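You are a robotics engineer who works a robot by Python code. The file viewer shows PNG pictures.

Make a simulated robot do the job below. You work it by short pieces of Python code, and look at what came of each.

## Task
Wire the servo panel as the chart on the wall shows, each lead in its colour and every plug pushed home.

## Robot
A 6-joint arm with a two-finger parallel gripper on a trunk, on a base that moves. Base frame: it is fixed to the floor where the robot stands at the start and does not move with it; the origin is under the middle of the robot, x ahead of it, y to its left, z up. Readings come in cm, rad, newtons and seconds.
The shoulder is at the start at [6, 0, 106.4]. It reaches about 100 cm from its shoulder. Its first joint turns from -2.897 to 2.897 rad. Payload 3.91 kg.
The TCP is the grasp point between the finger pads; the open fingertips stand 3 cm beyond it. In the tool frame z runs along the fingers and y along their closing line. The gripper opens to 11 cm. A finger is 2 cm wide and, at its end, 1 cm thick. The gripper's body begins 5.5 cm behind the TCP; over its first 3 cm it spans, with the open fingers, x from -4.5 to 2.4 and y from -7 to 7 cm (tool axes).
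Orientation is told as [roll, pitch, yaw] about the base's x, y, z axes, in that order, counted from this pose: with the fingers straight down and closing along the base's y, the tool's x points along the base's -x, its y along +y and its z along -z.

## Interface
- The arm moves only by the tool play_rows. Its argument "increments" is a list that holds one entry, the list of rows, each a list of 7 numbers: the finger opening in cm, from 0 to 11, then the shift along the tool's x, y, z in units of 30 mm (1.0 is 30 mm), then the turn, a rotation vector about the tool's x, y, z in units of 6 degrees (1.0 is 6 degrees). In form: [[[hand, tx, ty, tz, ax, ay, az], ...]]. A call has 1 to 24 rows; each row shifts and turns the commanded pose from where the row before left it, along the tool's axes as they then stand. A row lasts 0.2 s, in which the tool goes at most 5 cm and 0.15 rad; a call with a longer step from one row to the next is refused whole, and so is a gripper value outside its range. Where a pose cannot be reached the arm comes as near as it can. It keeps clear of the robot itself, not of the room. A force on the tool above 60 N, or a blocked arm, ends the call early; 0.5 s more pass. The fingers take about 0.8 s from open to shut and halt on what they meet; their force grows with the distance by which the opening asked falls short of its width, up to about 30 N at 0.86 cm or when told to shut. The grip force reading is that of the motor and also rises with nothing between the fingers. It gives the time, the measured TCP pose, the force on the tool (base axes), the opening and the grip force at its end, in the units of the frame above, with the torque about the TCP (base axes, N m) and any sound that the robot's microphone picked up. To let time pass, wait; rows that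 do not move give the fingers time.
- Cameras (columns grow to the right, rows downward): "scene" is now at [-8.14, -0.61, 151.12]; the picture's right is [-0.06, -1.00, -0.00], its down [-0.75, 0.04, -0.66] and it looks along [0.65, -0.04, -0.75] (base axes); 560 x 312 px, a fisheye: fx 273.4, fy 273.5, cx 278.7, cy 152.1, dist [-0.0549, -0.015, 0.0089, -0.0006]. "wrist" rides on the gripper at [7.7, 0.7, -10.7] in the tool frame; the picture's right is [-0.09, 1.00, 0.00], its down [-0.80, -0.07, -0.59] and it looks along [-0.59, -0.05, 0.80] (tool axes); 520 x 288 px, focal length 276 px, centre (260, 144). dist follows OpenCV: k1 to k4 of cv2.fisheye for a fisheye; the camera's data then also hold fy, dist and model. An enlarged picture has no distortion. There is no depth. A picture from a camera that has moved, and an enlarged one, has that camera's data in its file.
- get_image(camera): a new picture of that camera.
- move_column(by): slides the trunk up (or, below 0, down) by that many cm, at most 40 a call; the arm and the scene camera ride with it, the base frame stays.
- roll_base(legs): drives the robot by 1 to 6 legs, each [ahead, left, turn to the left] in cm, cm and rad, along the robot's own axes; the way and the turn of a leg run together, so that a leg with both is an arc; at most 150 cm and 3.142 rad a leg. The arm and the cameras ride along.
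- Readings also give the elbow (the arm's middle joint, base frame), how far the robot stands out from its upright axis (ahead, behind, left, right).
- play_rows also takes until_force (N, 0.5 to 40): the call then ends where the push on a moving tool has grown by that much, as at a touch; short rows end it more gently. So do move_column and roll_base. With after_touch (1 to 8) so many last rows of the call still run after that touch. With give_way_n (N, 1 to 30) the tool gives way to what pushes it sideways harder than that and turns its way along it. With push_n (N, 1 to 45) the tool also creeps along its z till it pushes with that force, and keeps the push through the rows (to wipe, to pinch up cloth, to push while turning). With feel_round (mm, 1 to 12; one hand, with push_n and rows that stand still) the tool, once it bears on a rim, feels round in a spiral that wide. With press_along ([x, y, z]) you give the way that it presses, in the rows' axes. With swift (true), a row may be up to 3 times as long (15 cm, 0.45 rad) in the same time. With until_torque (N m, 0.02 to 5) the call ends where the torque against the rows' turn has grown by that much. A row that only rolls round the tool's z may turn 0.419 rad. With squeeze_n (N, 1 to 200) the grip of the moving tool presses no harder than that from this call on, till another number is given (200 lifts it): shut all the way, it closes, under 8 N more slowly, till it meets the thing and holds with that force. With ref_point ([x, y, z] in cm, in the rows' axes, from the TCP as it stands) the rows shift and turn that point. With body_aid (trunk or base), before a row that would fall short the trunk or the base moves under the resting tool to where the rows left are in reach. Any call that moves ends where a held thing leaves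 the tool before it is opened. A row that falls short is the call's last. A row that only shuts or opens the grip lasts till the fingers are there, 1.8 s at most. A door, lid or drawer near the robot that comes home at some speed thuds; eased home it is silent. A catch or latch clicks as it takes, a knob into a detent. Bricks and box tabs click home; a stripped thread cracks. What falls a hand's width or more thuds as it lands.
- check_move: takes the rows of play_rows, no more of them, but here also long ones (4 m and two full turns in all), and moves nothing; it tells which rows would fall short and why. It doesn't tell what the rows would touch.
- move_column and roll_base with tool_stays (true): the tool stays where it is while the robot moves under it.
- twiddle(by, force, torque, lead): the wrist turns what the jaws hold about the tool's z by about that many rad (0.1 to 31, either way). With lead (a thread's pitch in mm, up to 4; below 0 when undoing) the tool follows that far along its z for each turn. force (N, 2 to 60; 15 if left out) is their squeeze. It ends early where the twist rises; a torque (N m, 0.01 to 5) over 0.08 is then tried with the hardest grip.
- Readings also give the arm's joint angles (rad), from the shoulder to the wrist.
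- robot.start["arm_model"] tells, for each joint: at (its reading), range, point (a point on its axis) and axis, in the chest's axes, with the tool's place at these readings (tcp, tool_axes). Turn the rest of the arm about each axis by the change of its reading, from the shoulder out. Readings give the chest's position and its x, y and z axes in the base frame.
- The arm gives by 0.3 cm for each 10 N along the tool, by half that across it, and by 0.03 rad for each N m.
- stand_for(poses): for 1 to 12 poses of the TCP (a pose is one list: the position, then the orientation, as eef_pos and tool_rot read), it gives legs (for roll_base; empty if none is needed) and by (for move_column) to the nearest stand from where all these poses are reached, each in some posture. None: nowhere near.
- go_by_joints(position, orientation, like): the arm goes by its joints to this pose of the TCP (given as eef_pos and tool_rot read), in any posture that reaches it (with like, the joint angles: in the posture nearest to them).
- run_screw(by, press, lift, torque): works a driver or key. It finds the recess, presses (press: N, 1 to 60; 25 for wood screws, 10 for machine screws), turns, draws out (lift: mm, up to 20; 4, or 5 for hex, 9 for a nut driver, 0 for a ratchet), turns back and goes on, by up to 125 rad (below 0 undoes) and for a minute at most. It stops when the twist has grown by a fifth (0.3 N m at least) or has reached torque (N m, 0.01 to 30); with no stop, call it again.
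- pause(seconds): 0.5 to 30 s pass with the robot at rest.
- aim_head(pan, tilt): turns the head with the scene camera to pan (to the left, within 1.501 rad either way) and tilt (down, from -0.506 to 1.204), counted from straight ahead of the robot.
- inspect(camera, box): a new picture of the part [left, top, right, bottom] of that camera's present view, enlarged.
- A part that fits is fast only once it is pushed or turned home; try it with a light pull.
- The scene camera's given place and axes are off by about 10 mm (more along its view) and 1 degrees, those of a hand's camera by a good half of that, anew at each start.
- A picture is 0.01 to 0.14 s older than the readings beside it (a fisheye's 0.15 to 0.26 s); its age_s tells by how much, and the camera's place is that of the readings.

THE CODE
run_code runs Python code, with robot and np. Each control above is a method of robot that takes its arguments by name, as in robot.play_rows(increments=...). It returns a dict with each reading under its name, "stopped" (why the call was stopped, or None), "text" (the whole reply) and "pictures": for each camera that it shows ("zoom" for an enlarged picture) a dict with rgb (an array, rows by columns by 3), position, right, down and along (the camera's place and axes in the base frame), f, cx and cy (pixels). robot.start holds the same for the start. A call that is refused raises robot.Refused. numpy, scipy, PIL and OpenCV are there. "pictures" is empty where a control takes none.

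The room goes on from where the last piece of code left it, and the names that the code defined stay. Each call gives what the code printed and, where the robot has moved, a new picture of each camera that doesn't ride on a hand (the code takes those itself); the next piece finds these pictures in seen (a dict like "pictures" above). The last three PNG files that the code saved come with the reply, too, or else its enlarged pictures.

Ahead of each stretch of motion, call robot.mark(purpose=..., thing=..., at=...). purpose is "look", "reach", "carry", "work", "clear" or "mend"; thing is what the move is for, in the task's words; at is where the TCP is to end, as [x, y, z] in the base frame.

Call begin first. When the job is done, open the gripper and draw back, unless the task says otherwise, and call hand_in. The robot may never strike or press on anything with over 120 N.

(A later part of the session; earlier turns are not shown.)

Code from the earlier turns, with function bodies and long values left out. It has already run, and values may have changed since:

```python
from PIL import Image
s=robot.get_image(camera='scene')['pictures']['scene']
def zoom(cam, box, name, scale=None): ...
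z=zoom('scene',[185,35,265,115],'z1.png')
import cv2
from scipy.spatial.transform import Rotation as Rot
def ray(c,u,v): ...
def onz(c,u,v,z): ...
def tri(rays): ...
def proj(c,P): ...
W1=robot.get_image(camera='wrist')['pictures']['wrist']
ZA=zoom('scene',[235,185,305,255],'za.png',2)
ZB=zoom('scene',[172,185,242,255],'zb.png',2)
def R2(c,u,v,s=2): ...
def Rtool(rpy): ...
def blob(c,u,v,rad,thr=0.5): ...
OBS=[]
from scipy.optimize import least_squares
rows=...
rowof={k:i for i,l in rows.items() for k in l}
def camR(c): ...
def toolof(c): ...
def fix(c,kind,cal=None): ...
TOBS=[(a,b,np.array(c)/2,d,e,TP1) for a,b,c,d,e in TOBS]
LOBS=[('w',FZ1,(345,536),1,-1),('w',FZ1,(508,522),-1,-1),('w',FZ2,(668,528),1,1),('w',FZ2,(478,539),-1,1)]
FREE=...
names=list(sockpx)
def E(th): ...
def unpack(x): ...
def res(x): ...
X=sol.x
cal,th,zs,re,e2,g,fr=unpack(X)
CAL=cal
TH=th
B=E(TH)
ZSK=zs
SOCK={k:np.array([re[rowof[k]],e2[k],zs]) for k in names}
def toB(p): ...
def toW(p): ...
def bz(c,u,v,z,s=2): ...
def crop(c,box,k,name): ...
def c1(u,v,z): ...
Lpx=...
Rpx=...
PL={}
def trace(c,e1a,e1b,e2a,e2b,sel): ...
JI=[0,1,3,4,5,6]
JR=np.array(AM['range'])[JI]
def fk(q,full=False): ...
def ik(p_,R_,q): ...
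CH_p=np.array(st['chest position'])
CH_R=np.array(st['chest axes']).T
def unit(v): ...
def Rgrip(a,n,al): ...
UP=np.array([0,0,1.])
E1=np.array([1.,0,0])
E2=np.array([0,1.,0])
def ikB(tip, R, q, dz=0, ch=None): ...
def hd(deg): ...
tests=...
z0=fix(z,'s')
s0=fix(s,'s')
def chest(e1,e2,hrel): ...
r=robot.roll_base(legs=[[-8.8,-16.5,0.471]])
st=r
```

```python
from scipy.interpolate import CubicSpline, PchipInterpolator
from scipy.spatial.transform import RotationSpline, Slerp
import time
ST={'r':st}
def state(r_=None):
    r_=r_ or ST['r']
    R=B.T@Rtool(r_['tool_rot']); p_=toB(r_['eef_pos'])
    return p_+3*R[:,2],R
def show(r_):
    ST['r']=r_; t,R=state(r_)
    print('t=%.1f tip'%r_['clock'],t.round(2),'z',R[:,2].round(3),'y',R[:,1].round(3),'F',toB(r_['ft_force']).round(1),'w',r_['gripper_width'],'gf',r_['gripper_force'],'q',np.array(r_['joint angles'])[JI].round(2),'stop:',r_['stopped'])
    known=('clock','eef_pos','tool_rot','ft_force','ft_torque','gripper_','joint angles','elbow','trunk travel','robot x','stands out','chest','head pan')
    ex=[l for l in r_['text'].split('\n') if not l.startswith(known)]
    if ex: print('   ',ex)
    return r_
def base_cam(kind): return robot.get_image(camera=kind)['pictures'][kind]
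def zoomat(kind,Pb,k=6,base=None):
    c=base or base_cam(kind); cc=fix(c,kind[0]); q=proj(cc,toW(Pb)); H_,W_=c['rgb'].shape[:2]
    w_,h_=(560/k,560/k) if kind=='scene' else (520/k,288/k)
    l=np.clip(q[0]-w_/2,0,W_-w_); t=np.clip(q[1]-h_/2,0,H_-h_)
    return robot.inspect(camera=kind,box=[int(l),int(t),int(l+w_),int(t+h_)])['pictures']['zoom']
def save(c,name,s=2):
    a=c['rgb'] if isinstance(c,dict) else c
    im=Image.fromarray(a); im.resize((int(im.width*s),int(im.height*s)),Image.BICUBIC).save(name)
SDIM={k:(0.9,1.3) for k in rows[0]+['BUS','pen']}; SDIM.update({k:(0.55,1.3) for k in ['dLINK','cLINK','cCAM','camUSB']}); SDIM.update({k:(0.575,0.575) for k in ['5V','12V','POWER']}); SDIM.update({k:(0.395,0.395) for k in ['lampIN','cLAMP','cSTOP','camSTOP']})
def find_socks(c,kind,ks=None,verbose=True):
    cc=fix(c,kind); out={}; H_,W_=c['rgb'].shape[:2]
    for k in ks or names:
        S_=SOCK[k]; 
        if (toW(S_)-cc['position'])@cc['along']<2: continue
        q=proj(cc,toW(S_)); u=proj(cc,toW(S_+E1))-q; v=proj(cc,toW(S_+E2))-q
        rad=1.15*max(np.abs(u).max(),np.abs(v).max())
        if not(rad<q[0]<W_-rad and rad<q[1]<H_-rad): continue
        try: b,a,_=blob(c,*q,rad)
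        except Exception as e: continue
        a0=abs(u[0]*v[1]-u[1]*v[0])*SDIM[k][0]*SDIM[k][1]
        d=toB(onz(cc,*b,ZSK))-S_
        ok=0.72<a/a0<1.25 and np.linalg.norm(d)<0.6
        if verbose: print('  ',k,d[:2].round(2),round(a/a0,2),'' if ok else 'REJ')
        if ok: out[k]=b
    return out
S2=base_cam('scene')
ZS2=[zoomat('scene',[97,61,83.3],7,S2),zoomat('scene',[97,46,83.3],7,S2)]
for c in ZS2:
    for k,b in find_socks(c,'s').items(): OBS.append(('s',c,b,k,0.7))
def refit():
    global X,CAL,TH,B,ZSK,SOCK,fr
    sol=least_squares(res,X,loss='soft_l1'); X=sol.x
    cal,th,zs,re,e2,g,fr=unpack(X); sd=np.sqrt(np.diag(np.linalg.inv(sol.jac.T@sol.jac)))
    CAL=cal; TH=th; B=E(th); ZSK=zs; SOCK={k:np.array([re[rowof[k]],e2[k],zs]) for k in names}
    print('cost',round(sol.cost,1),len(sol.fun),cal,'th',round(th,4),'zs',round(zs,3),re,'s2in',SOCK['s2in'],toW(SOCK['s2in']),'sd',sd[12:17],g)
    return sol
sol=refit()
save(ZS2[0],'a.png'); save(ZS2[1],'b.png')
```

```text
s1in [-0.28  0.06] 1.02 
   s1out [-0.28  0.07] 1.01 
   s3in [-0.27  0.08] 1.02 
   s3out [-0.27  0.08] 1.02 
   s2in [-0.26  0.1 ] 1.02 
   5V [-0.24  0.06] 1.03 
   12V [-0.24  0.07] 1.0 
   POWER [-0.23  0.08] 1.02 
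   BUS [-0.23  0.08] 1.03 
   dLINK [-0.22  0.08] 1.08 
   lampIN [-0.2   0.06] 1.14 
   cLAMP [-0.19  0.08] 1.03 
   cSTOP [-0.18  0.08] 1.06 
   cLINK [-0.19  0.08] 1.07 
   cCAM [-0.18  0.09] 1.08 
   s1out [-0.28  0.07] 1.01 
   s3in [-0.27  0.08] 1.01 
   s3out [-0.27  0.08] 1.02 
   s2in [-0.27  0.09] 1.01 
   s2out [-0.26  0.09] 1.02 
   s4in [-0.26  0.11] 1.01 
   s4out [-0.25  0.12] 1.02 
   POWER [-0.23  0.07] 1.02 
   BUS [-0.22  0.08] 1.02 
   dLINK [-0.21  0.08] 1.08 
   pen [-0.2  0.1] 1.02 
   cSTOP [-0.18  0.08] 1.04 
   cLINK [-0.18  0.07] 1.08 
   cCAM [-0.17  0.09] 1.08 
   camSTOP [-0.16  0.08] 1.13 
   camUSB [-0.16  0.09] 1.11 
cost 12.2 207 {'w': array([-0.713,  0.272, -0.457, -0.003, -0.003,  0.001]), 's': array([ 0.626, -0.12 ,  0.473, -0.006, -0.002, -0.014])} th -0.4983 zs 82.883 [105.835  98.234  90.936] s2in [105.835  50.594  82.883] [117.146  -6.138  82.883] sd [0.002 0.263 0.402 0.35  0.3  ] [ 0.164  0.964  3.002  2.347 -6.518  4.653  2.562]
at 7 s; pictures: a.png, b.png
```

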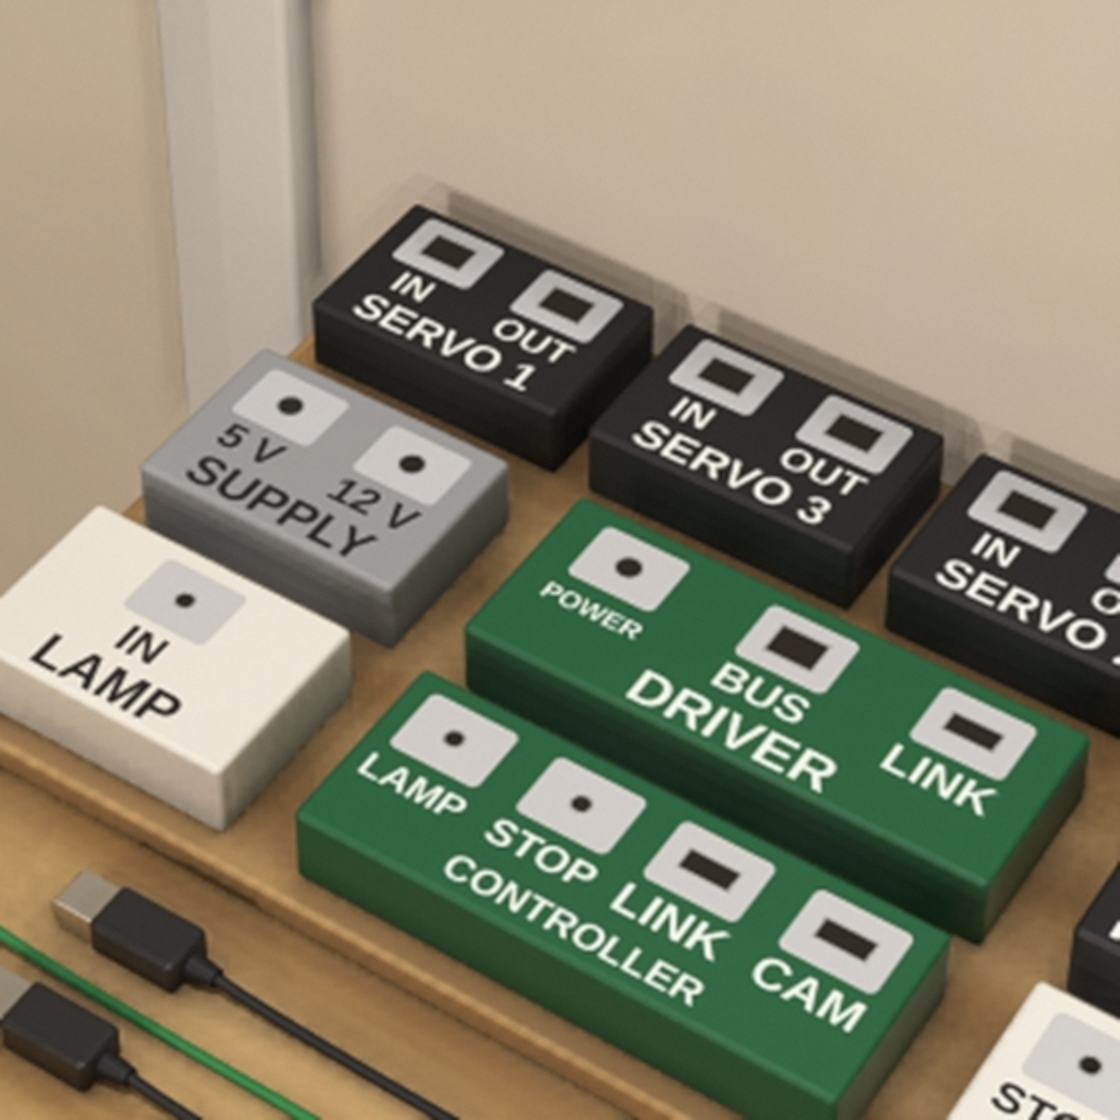

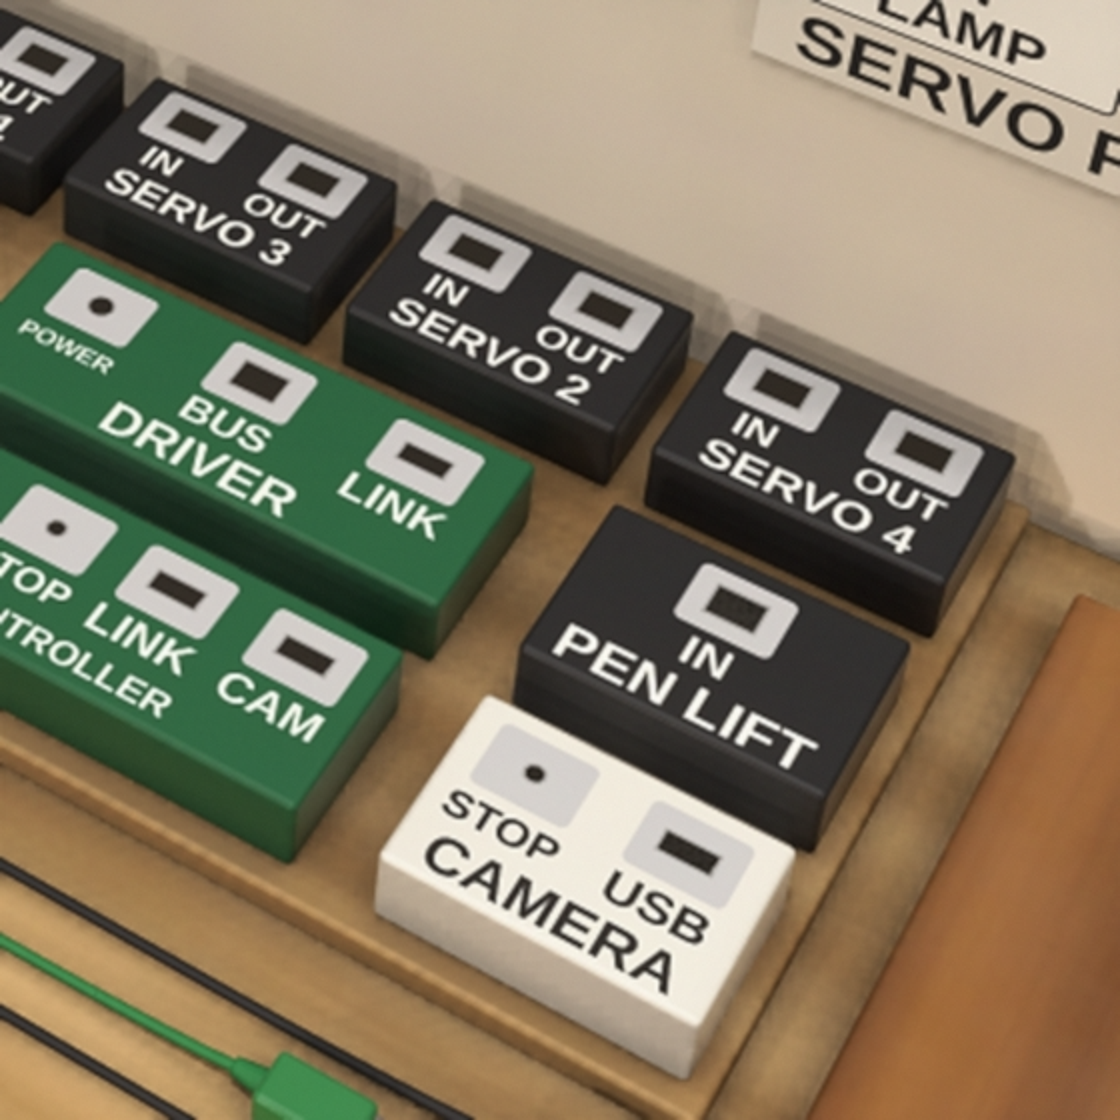

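```python
def mkpath(wps,start=None,vmax=3.6,wmax=0.125,ease=True,n=None):
    # wps: list of (tip,R,hand). Smooth curve through them, cut into rows.
    t0,R0=start or state()
    P_=np.array([t0]+[w_[0] for w_ in wps],float); Rs=Rot.from_matrix([R0]+[w_[1] for w_ in wps])
    hs=np.array([ST.get('hand',11.0)]+[w_[2] for w_ in wps],float)
    d=np.maximum(np.linalg.norm(np.diff(P_,axis=0),axis=1)/vmax,(Rs[:-1].inv()*Rs[1:]).magnitude()/wmax)+1e-3
    u=np.r_[0,np.cumsum(d)]
    fp=PchipInterpolator(u,P_)
    # rotation: monotone interpolation of the rotation vector about the middle pose
    Rm=Rs[len(Rs)//2] if len(Rs)>2 else Rs[0]
    fr_=PchipInterpolator(u,(Rm.inv()*Rs).as_rotvec())
    uu=np.linspace(0,u[-1],600); pp=fp(uu); RR=Rm*Rot.from_rotvec(fr_(uu))
    tc=pp-3*RR.as_matrix()[:,:,2]
    ds=np.maximum(np.linalg.norm(np.diff(tc,axis=0),axis=1)/vmax,(RR[:-1].inv()*RR[1:]).magnitude()/wmax)+1e-9
    ss=np.r_[0,np.cumsum(ds)]; L=ss[-1]
    if ease:
        N=n or max(int(np.ceil(L+1.4)),2); w_=np.minimum(1,np.minimum((np.arange(N)+1)*0.4+0.05,(N-np.arange(N))*0.35+0.05))
        while n is None and L/w_.sum()>1.02:
            N+=1; w_=np.minimum(1,np.minimum((np.arange(N)+1)*0.4+0.05,(N-np.arange(N))*0.35+0.05))
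    else:
        N=n or max(int(np.ceil(L-1e-6)),1); w_=np.ones(N)
    us=np.interp(np.cumsum(w_)/w_.sum()*L,ss,uu)
    return [(fp(x),(Rm*Rot.from_rotvec(fr_(x))).as_matrix(),float(np.interp(x,u,hs))) for x in us]
def torows(poses,start=None):
    t0,R0=start or state(); p0=t0-3*R0[:,2]; out=[]
    for t,R,h in poses:
        p_=np.array(t)-3*R[:,2]
        out.append([round(float(h),3)]+(R0.T@(p_-p0)/3).round(5).tolist()+(Rot.from_matrix(R0.T@R).as_rotvec()/np.radians(6)).round(5).tolist())
        p0,R0=p_,R
    return out
def joints_along(poses):
    r_=ST['r']; q=np.array(r_['joint angles'])[JI]; ch=(np.array(r_['chest position']),np.array(r_['chest axes']).T); Q=[q]; oks=True
    for t,R,h in poses:
        q,ok=ikB(t,R,q,0,ch); Q.append(q); oks&=ok
    Q=np.array(Q); lim=((Q<JR[:,0]+.02)|(Q>JR[:,1]-.02)).any()
    print('rows',len(poses),'ik ok',oks,'limit hit',lim,'min',Q.min(0).round(2),'max',Q.max(0).round(2),'max step',np.abs(np.diff(Q,axis=0)).max(0).round(2))
    return oks and not lim
def play(poses,start=None,**kw):
    rows_=torows(poses,start)
    for i in range(0,len(rows_),24):
        r_=robot.play_rows(increments=[rows_[i:i+24]],**kw); ST['r']=r_
        if r_['stopped']: break
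    ST['hand']=rows_[-1][0]; ST['cmd']=poses[-1]
    show(r_); t,R=state()
    print('    err',(t-poses[-1][0]).round(2),Rot.from_matrix(R@poses[-1][1].T).as_rotvec().round(4))
    return r_
def go(wps,vmax=3.6,wmax=0.125,ease=True,n=None,**kw):
    ps=mkpath(wps,None,vmax,wmax,ease,n)
    assert joints_along(ps)
    return play(ps,**kw)
def mark(p_,thing,tip,R): robot.mark(purpose=p_,thing=thing,at=toW(np.array(tip)-3*R[:,2]).round(1).tolist())
ZT=ZSK-3.4
za=fix(ZA,'s'); zb_=fix(ZB,'s')
for k in Lpx:
    PL[k+'L']=bz(zb_,*Lpx[k],ZT+.52); PL[k+'R']=bz(za,*Rpx[k],ZT+.52)
print(PL['k4R'],PL['k4L'],state())
AL=46
Rr=Rgrip(-E2,UP,AL)
hov=PL['k4R']+[0,1.0,27.5]
t0,R0=state()
mid=(t0+hov)/2; Rmid=Slerp([0,1],Rot.from_matrix([R0,Rr]))(0.5).as_matrix()
mark('reach','black lead',PL['k4R'],Rr)
r=go([(mid,Rmid,2.4)])
Wm=base_cam('wrist'); save(Wm,'a.png')
```

```text
[80.226 36.182 80.003] [80.267 63.008 80.003] (array([ 60.792,  76.411, 110.94 ]), array([[-0.006, -1.   , -0.003],
       [-1.   ,  0.006, -0.003],
       [ 0.003,  0.003, -1.   ]]))
rows 8 ik ok True limit hit False min [ 0.55  0.37  1.46 -0.3   1.32 -0.8 ] max [ 0.88  0.42  1.55  0.    1.43 -0.55] max step [0.05 0.01 0.02 0.05 0.03 0.04]
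t=9.7 tip [ 70.52  56.73 109.35] z [ 0.001 -0.376 -0.927] y [-1.     0.003 -0.002] F [ 0.1 -0.3 -0.5] w 2.37 gf 0.0 q [ 0.88  0.41  1.56 -0.3   1.43 -0.8 ] stop: None
    ["joints allow a turn about the tool's z of: [3.665, -2.094]"]
    err [ 0.01 -0.07  0.13] [ 0.001 -0.003  0.   ]
at 10 s; pictures: scene, a.png
```

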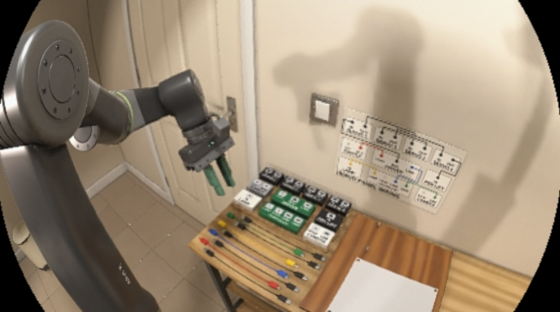

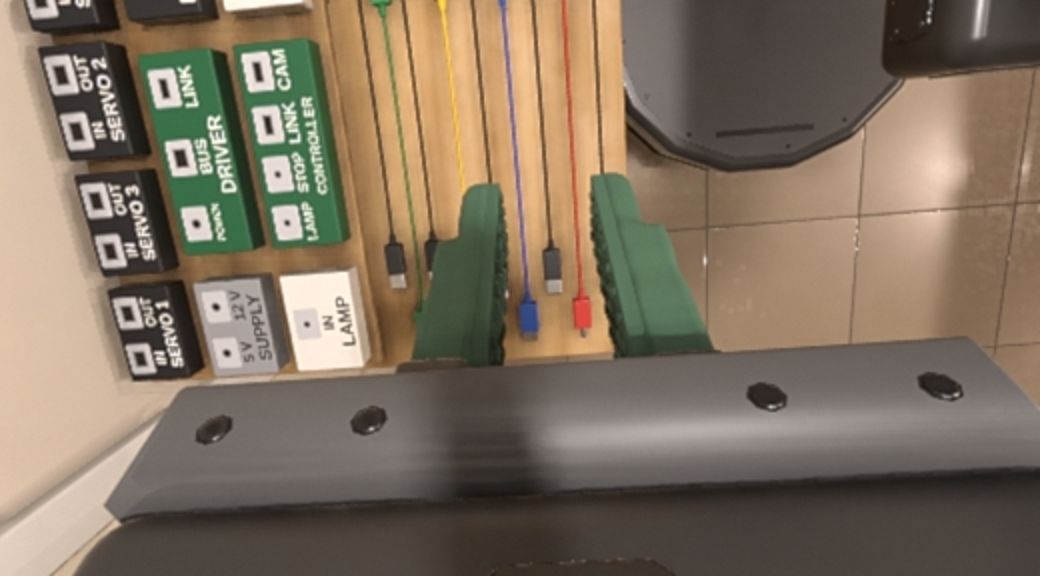

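```python
for box in ([10,10,190,110],[25,95,205,195]):
    c=robot.inspect(camera='wrist',box=box)['pictures']['zoom']
    for k,b in find_socks(c,'w').items(): OBS.append(('w',c,b,k,0.4))
FZ4=robot.inspect(camera='wrist',box=[220,75,330,136])['pictures']['zoom']; save(FZ4,'a.png')
TP2=(np.array(r['eef_pos']),Rtool(r['tool_rot']))
FZ5=zoomat('scene',state()[0]+[0,1,4],7); save(FZ5,'b.png')
for y in (-1.185,1.185):
  for x in (-1,1):
    Q=TP2[0]+TP2[1]@np.array([x*.96,y,3]); print(x,y,2*proj(fix(FZ4,'w'),Q),2*proj(fix(FZ5,'s'),Q))
print(toolof(Wm)[0],TP2[0])
```

```text
s3out [-0.11  0.12] 1.03 
   s2in [-0.1   0.11] 1.03 
   s2out [-0.09  0.09] 1.04 
   BUS [-0.12  0.11] 1.05 
   dLINK [-0.11  0.09] 1.08 
   cSTOP [-0.12  0.11] 1.01 
   cLINK [-0.13  0.1 ] 1.07 
   cCAM [-0.13  0.09] 1.07 
   s1in [-0.13  0.14] 1.03 
   s1out [-0.12  0.14] 1.03 
   s3in [-0.11  0.13] 1.03 
   5V [-0.12  0.14] 0.99 
   12V [-0.13  0.13] 1.0 
   POWER [-0.12  0.13] 1.0 
   lampIN [-0.13  0.13] 1.1 
   cLAMP [-0.12  0.12] 1.0 
-1 -1.185 [326.257 456.356] [687.946 696.84 ]
1 -1.185 [293.226 186.521] [760.741 707.564]
-1 1.185 [695.172 427.508] [594.866 778.434]
1 1.185 [689.031 153.326] [667.713 791.114]
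[ 89.477  16.999 112.106] [ 89.59  17.12 112.13]
at 10 s; pictures: a.png, b.png
```

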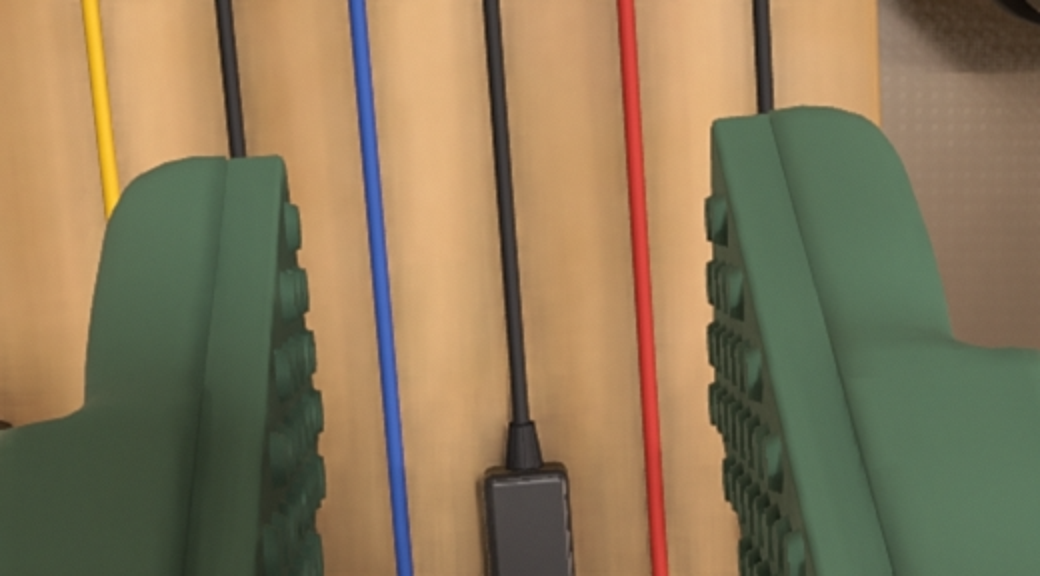

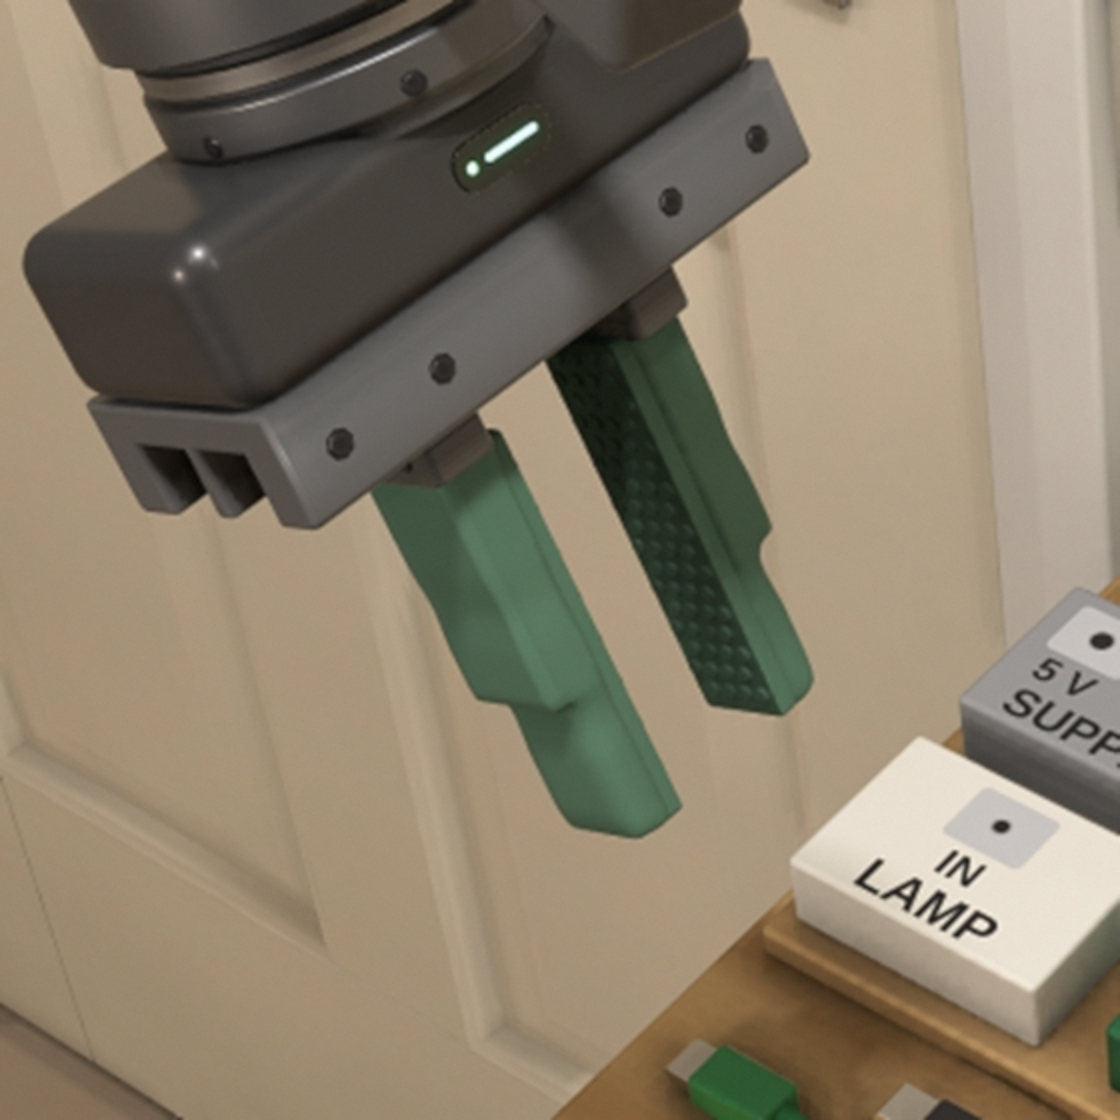

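```python
for i in range(3):
    rr=robot.get_image(camera='wrist'); c=rr['pictures']['wrist']; print(c['position'],c['along'].tolist(),toolof(c)[0],[k for k in rr])
print(Wm['position'],FZ4['position'])
print(r['text'])
cm=robot.check_move(increments=[[[2.4,0,0,0,0,0,0]]]); print(cm['text'])
a,Ra=fk(np.array(r['joint angles'])[JI]); print(np.array(r['chest position'])+np.array(r['chest axes']).T@a)
print(seen['scene']['position'],S2['position'],FZ5['position'],ZS2[0]['position'])
```

```text
[ 87.41  14.58 124.98] [0.1647, 0.1916, -0.9675] [ 89.477  16.999 112.106] ['stopped', 'text', 'taken', 'pictures']
[ 87.41  14.58 124.98] [0.1647, 0.1916, -0.9675] [ 89.477  16.999 112.106] ['stopped', 'text', 'taken', 'pictures']
[ 87.41  14.58 124.98] [0.1647, 0.1916, -0.9675] [ 89.477  16.999 112.106] ['stopped', 'text', 'taken', 'pictures']
[ 87.41  14.58 124.98] [ 87.41  14.58 124.98]
clock: 9.7
eef_pos: [89.59, 17.12, 112.13]
tool_rot: [-0.002, 0.385, 1.069]
ft_force: [-0.1, -0.3, -0.5]
ft_torque: [0.01, 0.0, 0.02]
gripper_width: 2.37
gripper_force: 0.0
joint angles: [0.876, 0.408, 0.0, 1.555, -0.295, 1.433, -0.798]
elbow: [60.42, 23.91, 147.74]
joints allow a turn about the tool's z of: [3.665, -2.094]
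trunk travel left (down, up): [-47.9, 6.1]
robot x, y, heading: [45.67, 16.0, 1.066]
stands out: [40.0, 28.0, 28.0, 44.0]
chest position: [45.33, 16.26, 106.4]
chest axes: [[0.4825, 0.8759, -0.0002], [-0.8759, 0.4825, 0.0011], [0.0011, -0.0003, 1.0]]
head pan, tilt: [-1.002, 0.649]
every row is in reach
[ 89.439  17.133 112.198]
[ 47.05   1.97 153.03] [ 47.05   2.03 153.04] [ 47.05   1.97 153.03] [ 47.05   2.03 153.04]
at 10 s; pictures: scene
```

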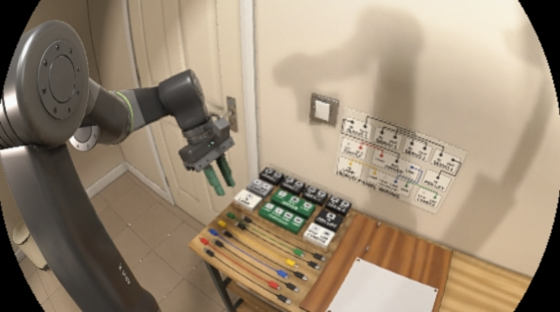

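```python
TPc1=toolof(W1); TPc2=toolof(Wm)
TOBS=[(a,b,c,d,e,TPc1,11.0) for a,b,c,d,e,f in TOBS]
for k,c,px,n,sg in [('w',FZ4,(283,157),'f+-',1.2),('w',FZ4,(714,120),'f++',1.2),('s',FZ5,(781,715),'f+-',1.5),('s',FZ5,(710,704),'f--',1.5),('s',FZ5,(682,805),'f++',1.5),
   ('s',FZ5,(757,138),'sc0',1),('s',FZ5,(671,201),'sc1',1),('s',FZ5,(442,368),'sc2',1),('s',FZ5,(340,443),'sc3',1)]:
    TOBS.append((k,c,np.array(px)/2,n,sg,TPc2,2.38))
def vkey(k,c): return (k,)+tuple(np.round(c['position'],2))+tuple(np.round(c['along'],4))
TH=-0.5; B=E(TH)
def projv(c,Q):
    q=np.atleast_2d(Q)-c['position']; zz=q@c['along']
    return np.c_[c['cx']+c['f']*(q@c['right'])/zz,c['cy']+c['f']*(q@c['down'])/zz]
PIV=np.array([98.,54,0])
def sockpos(th,zs,re,e2,n): return PIV+E(th)@(np.array([re[rowof[n]],e2[n],zs])-PIV)
VSIG={'w':(0.03,0.001),'s':(0.03,0.0005)}
ZOBS=[]
def refit(verbose=True):
    global X,CAL,ZSK,SOCK,fr,PTH,VOFF,GG
    vk=sorted({vkey(o[0],o[1]) for o in OBS}); vi={k:i for i,k in enumerate(vk)}; n0=45+3*len(FREE)
    groups={}
    for k,c,px,n,sg in OBS: groups.setdefault(id(c),[k,c,[],[],[],camR(c)]); g_=groups[id(c)]; g_[2].append(px); g_[3].append(n); g_[4].append(sg)
    RC={}
    def res2(x):
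        cal,th,zs,re,e2,g,fr=unpack(x); o=[]; vo=x[n0:].reshape(-1,6)
        cache={}
        def F(c,k,usev=True):
            key=(id(c),usev)
            if key not in cache:
                if id(c) not in RC: RC[id(c)]=(camR(c),vi.get(vkey(k,c)))
                R,j=RC[id(c)]; kk=cal[k]+(vo[j] if (usev and j is not None) else 0)
                d=dict(c); d['position']=c['position']+R@kk[:3]; d['right'],d['down'],d['along']=(R@cv2.Rodrigues(kk[3:])[0]).T; cache[key]=d
            return cache[key]
        Et=E(th); SW={n:B@(PIV+Et@(np.array([re[rowof[n]],e2[n],zs])-PIV)) for n in names}
        for k,c,px,ns,sg,_ in groups.values():
            o.append(((projv(F(c,k),np.array([SW[n] for n in ns]))-np.array(px))/np.array(sg)[:,None]).ravel())
        dy,hw,zt,sx,sz,sa,sb=g
        for k,c,px,n,sg,(t,R),wd in TOBS:
            h=wd/2+dy
            tp={'f+-':[hw,-h,zt],'f--':[-hw,-h,zt],'f++':[hw,h,zt],'f-+':[-hw,h,zt],'sc0':[sx,-sa,sz],'sc1':[sx,-sb,sz],'sc2':[sx,sb,sz],'sc3':[sx,sa,sz]}[n]
            o.append((proj(F(c,k,k=='s'),t+R@tp)-px)/sg)
        for k,c,px,a,b in LOBS:
            t,R=TPc1; q0=proj(F(c,k,False),t+R@[a*hw,b*(5.5+dy),3]); q1=proj(F(c,k,False),t+R@[a*hw,b*(5.5+dy),-2]); d=(q1-q0)/np.linalg.norm(q1-q0); e=np.array(px)/2-q0
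            o.append([(d[0]*e[1]-d[1]*e[0])/2.5])
        for n,l in FREE.items():
            for k,c,px in l: o.append((proj(F(c,k),fr[n])-np.array(px)/2)/1.5)
        o+=[cal['w'][:3]/0.5,cal['w'][3:]/0.01,cal['s'][:3]/1.0,cal['s'][3:]/0.017,[(dy-0.07)/0.06,(hw-1)/0.04,(zt-3)/0.04]]
        o.append([(zs-z_)/s_ for z_,s_ in ZOBS])
        for kx,v in zip(vk,vo): o.append(np.r_[v[:3]/VSIG[kx[0]][0],v[3:]/VSIG[kx[0]][1]])
        return np.concatenate([np.asarray(a,float) for a in o])
    x=np.r_[X[:n0],np.zeros(6*len(vk))]
    sol=least_squares(res2,x,loss='soft_l1',x_scale='jac',max_nfev=40); X=sol.x
    cal,th,zs,re,e2,g,fr=unpack(X); sd=np.sqrt(np.diag(np.linalg.inv(sol.jac.T@sol.jac)))
    CAL=cal; PTH=th; ZSK=zs; SOCK={k:sockpos(th,zs,re,e2,k) for k in names}; VOFF=dict(zip(vk,X[n0:].reshape(-1,6))); GG=g
    if verbose:
        print('cost',round(sol.cost,1),len(sol.fun),cal,'\n th',round(th,4),'zs',round(zs,3),re,'s1in',SOCK['s1in'],'s4out',SOCK['s4out'],'\n sd',sd[:6],sd[12:18],g)
        for k,v in VOFF.items(): print('   ',k[0],np.array(k[1:4]),v[:3].round(3),(v[3:]*1000).round(1))
    return sol
X[12]=0
t_=time.time(); sol=refit(); print(time.time()-t_)
```

```text
cost 14.3 281 {'w': array([-0.701,  0.234, -0.263, -0.004, -0.004,  0.001]), 's': array([ 0.339, -0.029,  1.162, -0.005, -0.003, -0.014])} 
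 th 0.0012 zs 83.28 [105.19   97.68   90.472] s1in [105.171  69.454  83.28 ] s4out [105.21   37.819  83.28 ] 
 sd [0.016 0.042 0.049 0.002 0.001 0.001] [0.002 0.107 0.107 0.089 0.074 0.086] [ 0.087  0.954  2.994  2.31  -6.395  4.606  2.536]
    s [ 34.2   20.08 153.04] [-0.01   0.01   0.006] [-0.1 -0.3 -0.2]
    s [ 47.05   2.03 153.04] [ 0.     0.007 -0.012] [-0.1  0.1  0.1]
    w [ 81.94  28.93 124.67] [ 0.007 -0.004 -0.009] [ 0.5  0.2 -0.1]
    w [ 87.41  14.58 124.98] [-0.007  0.006  0.011] [-0.6 -0.1  0.1]
3.0338046550750732
at 10 s; pictures: none, as the robot has not moved
```

```python
ZT=ZSK-3.35
za=fix(ZA,'s'); zb_=fix(ZB,'s')
for k in Lpx:
    PL[k+'L']=bz(zb_,*Lpx[k],ZT+.52); PL[k+'R']=bz(za,*Rpx[k],ZT+.52)
print(PL['k4R'])
hov=PL['k4R']+[0,0.8,26.5]
r=go([(hov,Rr,2.4)])
Wh=base_cam('wrist'); print('cam-derived',toolof(Wh)[0]-np.array(r['eef_pos']))
c=robot.inspect(camera='wrist',box=[0,60,200,170])['pictures']['zoom']; save(c,'a.png')
for k,b in find_socks(c,'w').items(): OBS.append(('w',c,b,k,0.4))
r=show(robot.move_column(by=-22))
Wl=base_cam('wrist'); print('cam-derived',toolof(Wl)[0]-np.array(r['eef_pos'])); save(Wl,'b.png')
```

```text
[79.933 36.709 80.45 ]
rows 8 ik ok True limit hit False min [ 0.88  0.41  1.56 -0.74  1.35 -0.92] max [ 1.23  0.59  1.58 -0.3   1.43 -0.8 ] max step [0.05 0.03 0.01 0.07 0.02 0.03]
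t=11.9 tip [ 79.68  37.42 106.84] z [ 0.002 -0.694 -0.72 ] y [-1.    -0.002 -0.001] F [ 0.7  0.5 -0.4] w 2.37 gf 0.1 q [ 1.23  0.59  1.59 -0.74  1.34 -0.91] stop: None
    ["joints allow a turn about the tool's z of: [3.84, -2.094]"]
    err [-0.25 -0.09 -0.11] [ 0.001 -0.001  0.002]
cam-derived [-0.043 -0.153 -0.128]
t=15.1 tip [79.68 37.6  84.89] z [ 0.004 -0.694 -0.72 ] y [-1.    -0.003 -0.002] F [0.1 0.5 0.2] w 2.37 gf 0.2 q [ 1.23  0.59  1.6  -0.74  1.34 -0.91] stop: None
cam-derived [-0.147 -0.297 -0.127]
at 15 s; pictures: scene, a.png, b.png
```

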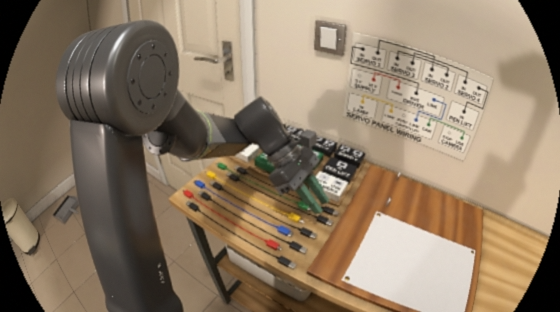

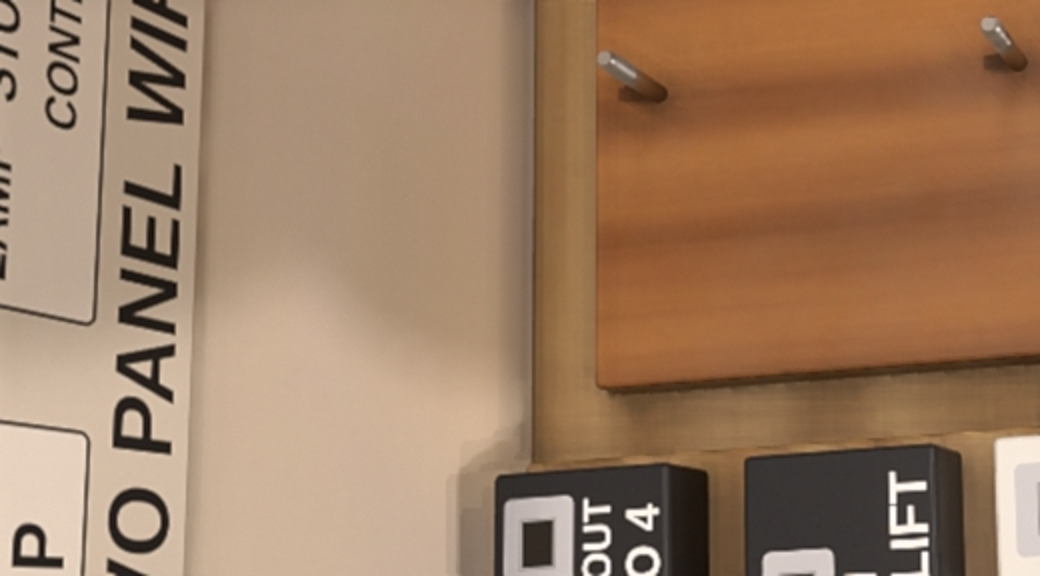

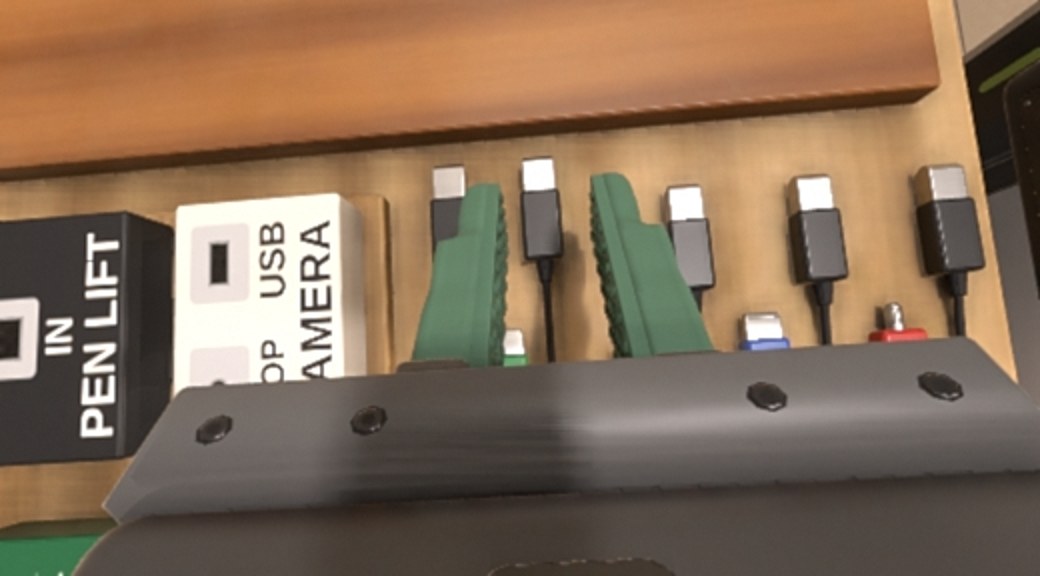

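```python
c=robot.inspect(camera='wrist',box=[0,90,180,200])['pictures']['zoom']
for k,b in find_socks(c,'w').items(): OBS.append(('w',c,b,k,0.6))
S3=base_cam('scene')
c=zoomat('scene',[97,40,83.3],7,S3); save(c,'b.png')
for k,b in find_socks(c,'s',['s4in','s4out','pen','camUSB','camSTOP','s2out']).items(): OBS.append(('s',c,b,k,0.7))
sol=refit()
ZP=zoomat('wrist',PL['k4R'],4,Wl); save(ZP,'a.png')
c=zoomat('scene',[80,42,87],5,S3); save(c,'c.png')
```

```text
camUSB [-0.07 -0.04] 1.06 
   s4in [0.23 0.17] 1.03 
   s4out [0.24 0.16] 1.03 
   pen [0.19 0.16] 1.03 
   camUSB [0.16 0.14] 1.14 
   camSTOP [0.16 0.16] 1.18 
   s2out [0.22 0.2 ] 1.03 
cost 18.2 307 {'w': array([-0.697,  0.226, -0.281, -0.005, -0.004,  0.002]), 's': array([ 0.313,  0.009,  1.179, -0.005, -0.002, -0.012])} 
 th -0.0006 zs 83.358 [105.117  97.617  90.416] s1in [105.126  69.424  83.358] s4out [105.107  37.823  83.358] 
 sd [0.015 0.037 0.047 0.002 0.001 0.001] [0.002 0.105 0.098 0.081 0.067 0.066] [ 0.088  0.954  2.983  2.317 -6.406  4.61   2.538]
    s [ 34.2   20.08 153.04] [-0.014  0.017  0.009] [-0.1 -0.5 -0.5]
    s [ 47.05   2.03 153.04] [-0.003  0.003 -0.009] [-0.   0.   0.1]
    s [ 47.06   1.9  131.19] [ 0.015  0.03  -0.003] [-1.1  0.4  0.1]
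    w [ 81.94  28.93 124.67] [ 0.007 -0.006 -0.011] [0.7 0.1 0. ]
    w [ 87.41  14.58 124.98] [0.006 0.001 0.005] [-0.5  0.1  0.5]
    w [ 89.14  -1.68 100.03] [-0.011  0.02  -0.005] [-0.3 -0.3 -0.2]
at 15 s; pictures: b.png, a.png, c.png
```

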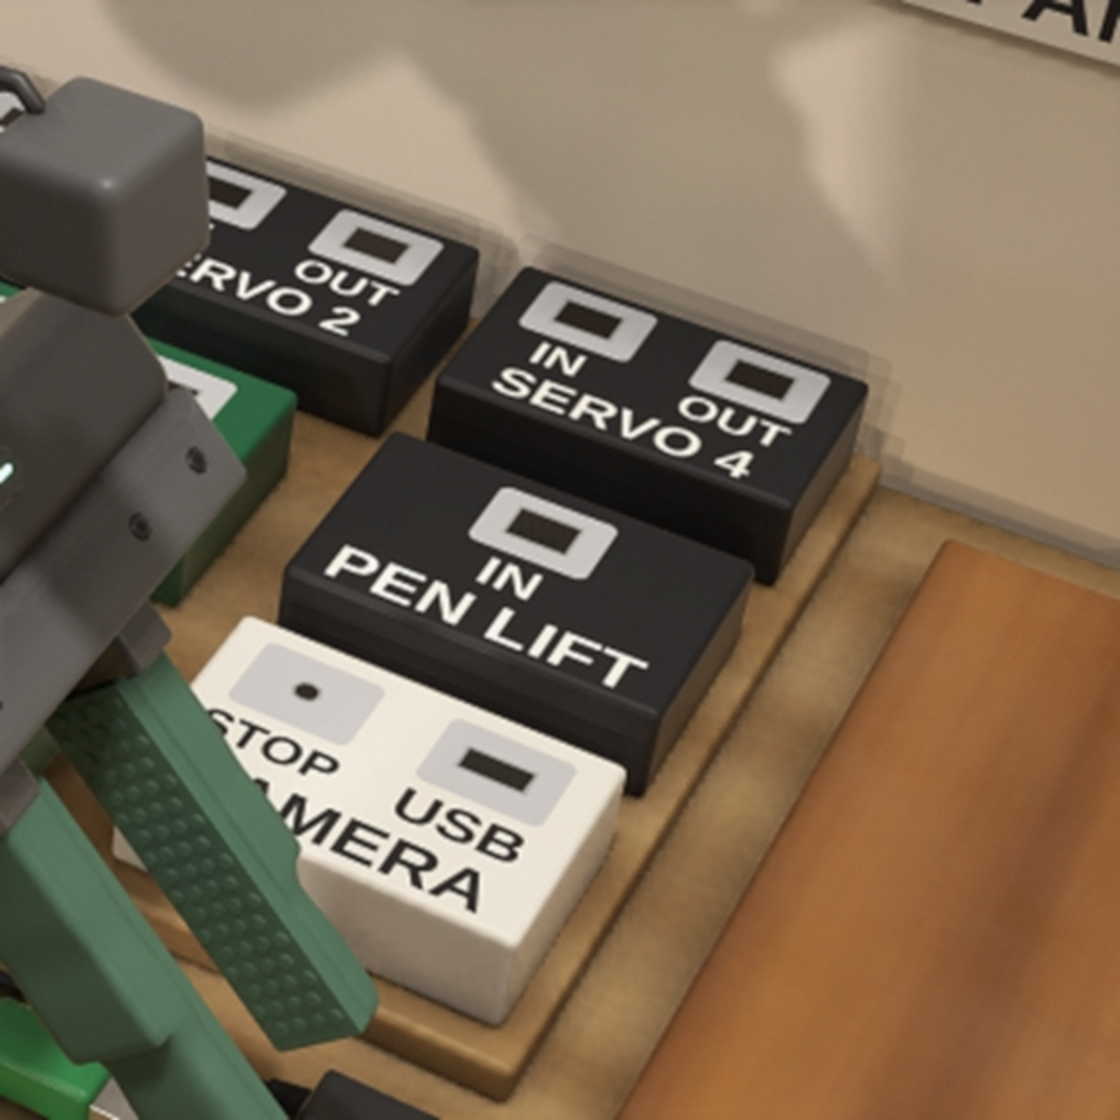

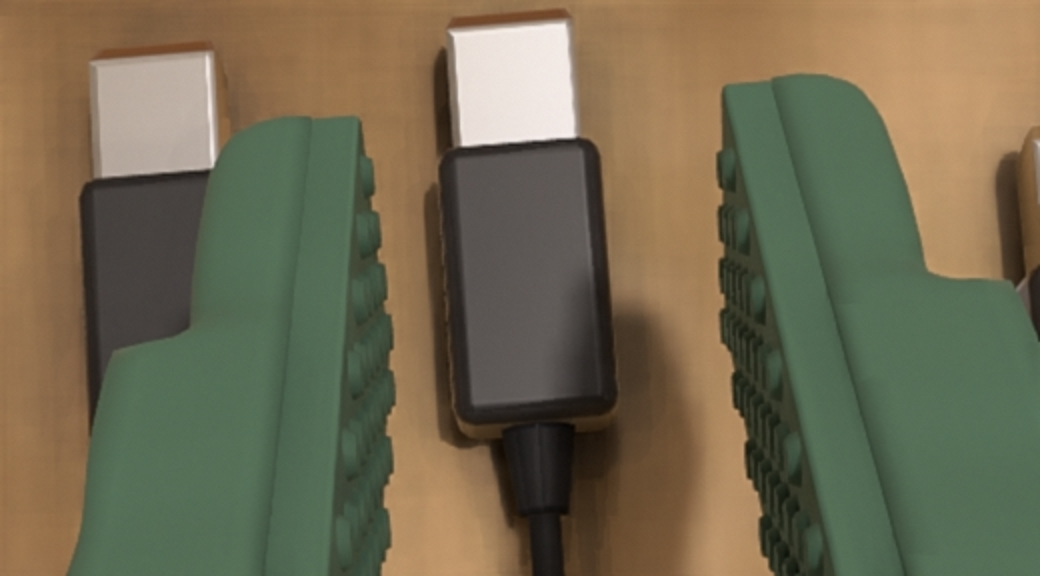

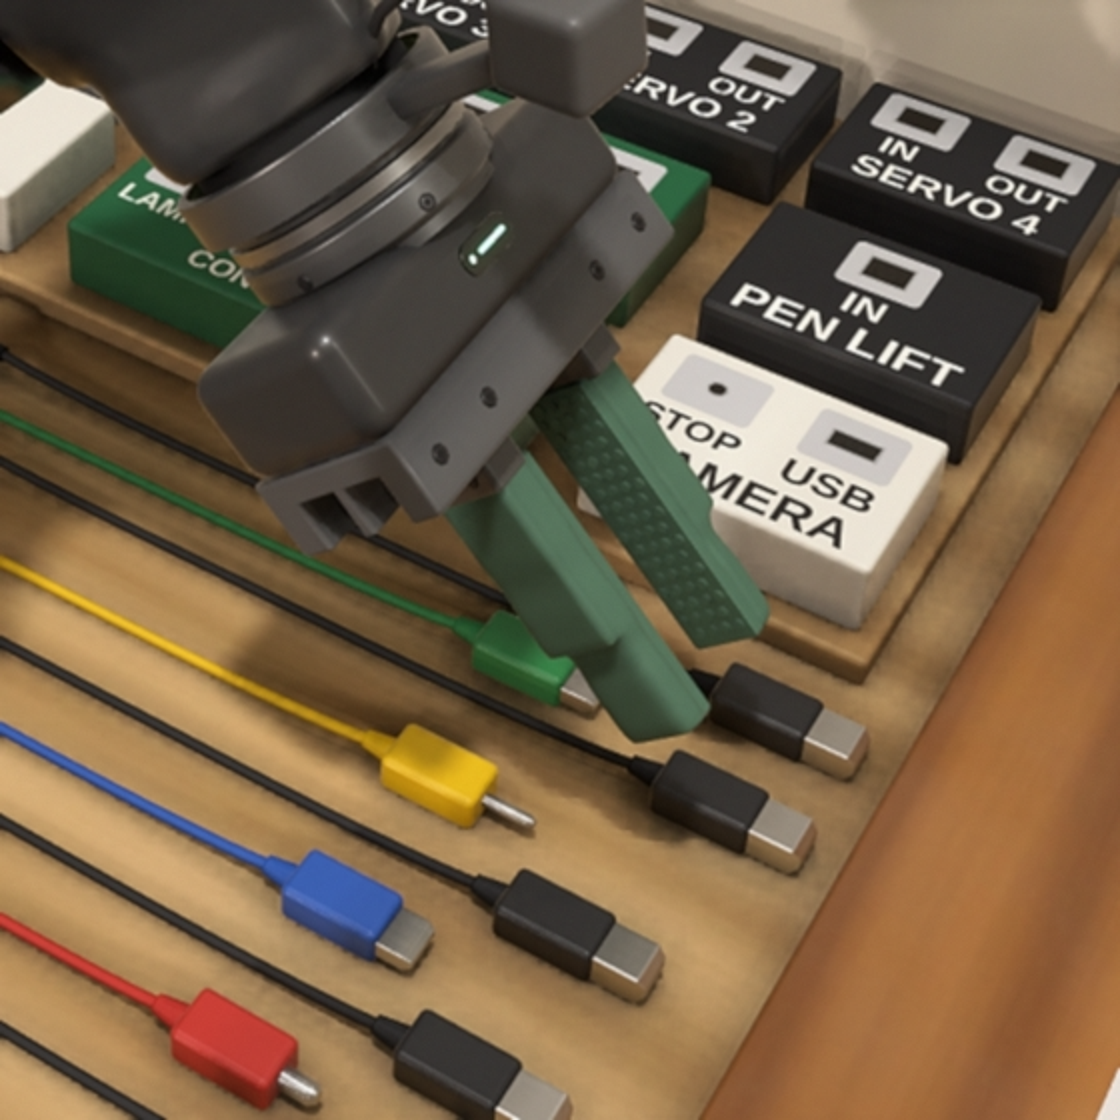

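```python
from scipy.spatial import ConvexHull
def sph(n=60):
    i=np.arange(n)+.5; ph=np.arccos(1-2*i/n); t=np.pi*(1+5**.5)*i
    return np.r_[np.c_[np.cos(t)*np.sin(ph),np.sin(t)*np.sin(ph),np.cos(ph)],np.eye(3),-np.eye(3)]
SPH=sph(120)
DIM={'L':2.5,'W':1.4,'H':1.05,'r':0.13}
TIPS={'k':(1.3,1.2,0.8),'usb':(0.9,1.2,0.45),'red':(0.95,0.55,0.55),'yellow':(1.4,0.35,0.35)}
def plug_pts(kind,D=None,TP_=None):
    D=D or DIM; tl,tw,th=TP_ or TIPS[kind]
    hs=np.array([D['L'],D['W'],D['H']])/2-D['r']
    body=np.concatenate([np.array([a,b,c])*hs+D['r']*SPH[(SPH*[a,b,c]>=-1e-9).all(1)] for a in(-1,1) for b in(-1,1) for c in(-1,1)])
    x0=D['L']/2; ch=0.1
    if kind in('k','usb'):
        tip=np.array([[x,b*(tw/2-e),c*(th/2-e)] for x,e in((x0,0),(x0+tl-ch,0),(x0+tl,ch*.8)) for b in(-1,1) for c in(-1,1)])
    else:
        an=np.linspace(0,2*np.pi,16,endpoint=False)
        tip=np.concatenate([np.c_[np.full(16,x),(tw/2-e)*np.cos(an),(tw/2-e)*np.sin(an)] for x,e in((x0,0),(x0+tl-ch,0),(x0+tl,ch*.7))])
    an=np.linspace(0,2*np.pi,16,endpoint=False)
    rel=np.concatenate([np.c_[np.full(16,x),rr*np.cos(an),rr*np.sin(an)] for x,rr in((-x0,0.32),(-x0-0.8,0.21))])
    return body,tip,rel
def projB(cc,Pb): return projv(cc,np.atleast_2d(Pb)@B.T)
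def hulls(cc,pos,R,kind,D=None,TP_=None):
    out=[]
    for pts in plug_pts(kind,D,TP_):
        q=projB(cc,pts@R.T+pos); out.append(q[ConvexHull(q).vertices])
    return out
def overlay(c,ck,plugs,name,s=2,extra=None):
    cc=fix(c,ck); im=cv2.resize(c['rgb'],None,fx=s,fy=s,interpolation=cv2.INTER_CUBIC).copy()
    for pos,R,kind in plugs:
        for h in hulls(cc,pos,R,kind): cv2.polylines(im,[((h*s-.5)*16).astype(np.int32)],True,(0,255,255),1,cv2.LINE_AA,4)
    for poly in extra or []:
        cv2.polylines(im,[((projB(cc,poly)*s-.5)*16).astype(np.int32)],True,(255,0,255),1,cv2.LINE_AA,4)
    if name: Image.fromarray(im).save(name)
    return im
def sdist(h,p_):
    a=h; b=np.roll(h,-1,0); d=b-a; L=np.linalg.norm(d,axis=1); m=L>1e-6
    nrm=np.c_[d[m,1],-d[m,0]]/L[m,None]
    return ((np.atleast_2d(p_)[:,None,:]-a[m])*nrm).sum(2).max(1)
def Rplug(a,n):
    a=unit(a); n=unit(np.array(n)-np.dot(n,a)*a); return np.c_[a,np.cross(n,a),n]
# outline points picked by eye (picture at 2x): part 0 body, 1 tip
zpw=fix(ZP,'w'); cs=fix(c,'s')
pts=[(zpw,0,[(440,175),(452,400),(598,160),(616,385),(520,143),(485,438),(590,431)]),(zpw,1,[(448,40),(452,130),(573,25),(578,125),(510,13)])]
def f(x):
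    D={'L':x[3],'W':x[4],'H':1.05,'r':.13}; TP_=(x[5],x[6],.8); R=Rplug(hd(x[2]),UP); o=[]
    for cc,i,l in pts: o+=list(sdist(hulls(cc,np.array([x[0],x[1],ZT+.525]),R,'k',D,TP_)[i],np.array(l)/2))
    return o
ZT=ZSK-3.37
so=least_squares(f,[79.9,36.7,-90,2.5,1.4,1.3,1.2]); print(so.x,np.round(so.fun,1))
pk=np.array([so.x[0],so.x[1],ZT+.525]); Rk=Rplug(hd(so.x[2]),UP)
DIM['L'],DIM['W']=so.x[3:5]; TIPS['k']=(so.x[5],so.x[6],.8)
overlay(ZP,'w',[(pk,Rk,'k')],'a.png')
c2=zoomat('scene',pk,10,S3); overlay(c2,'s',[(pk,Rk,'k')],'b.png')
def cstate(c=None):
    c=c or base_cam('wrist'); p_,R=toolof(c); R=B.T@R; return toB(p_)+3*R[:,2],R
print(cstate(Wl)[0])
```

```text
[ 79.913  36.747 -90.255   2.543   1.452   1.259   1.143] [-0.6  0.4 -0.4  0.6  0.  -0.1  0.1 -0.3  0.5  0.4 -0.6 -0. ]
[79.68  37.265 84.768]
at 15 s; pictures: a.png, b.png
```

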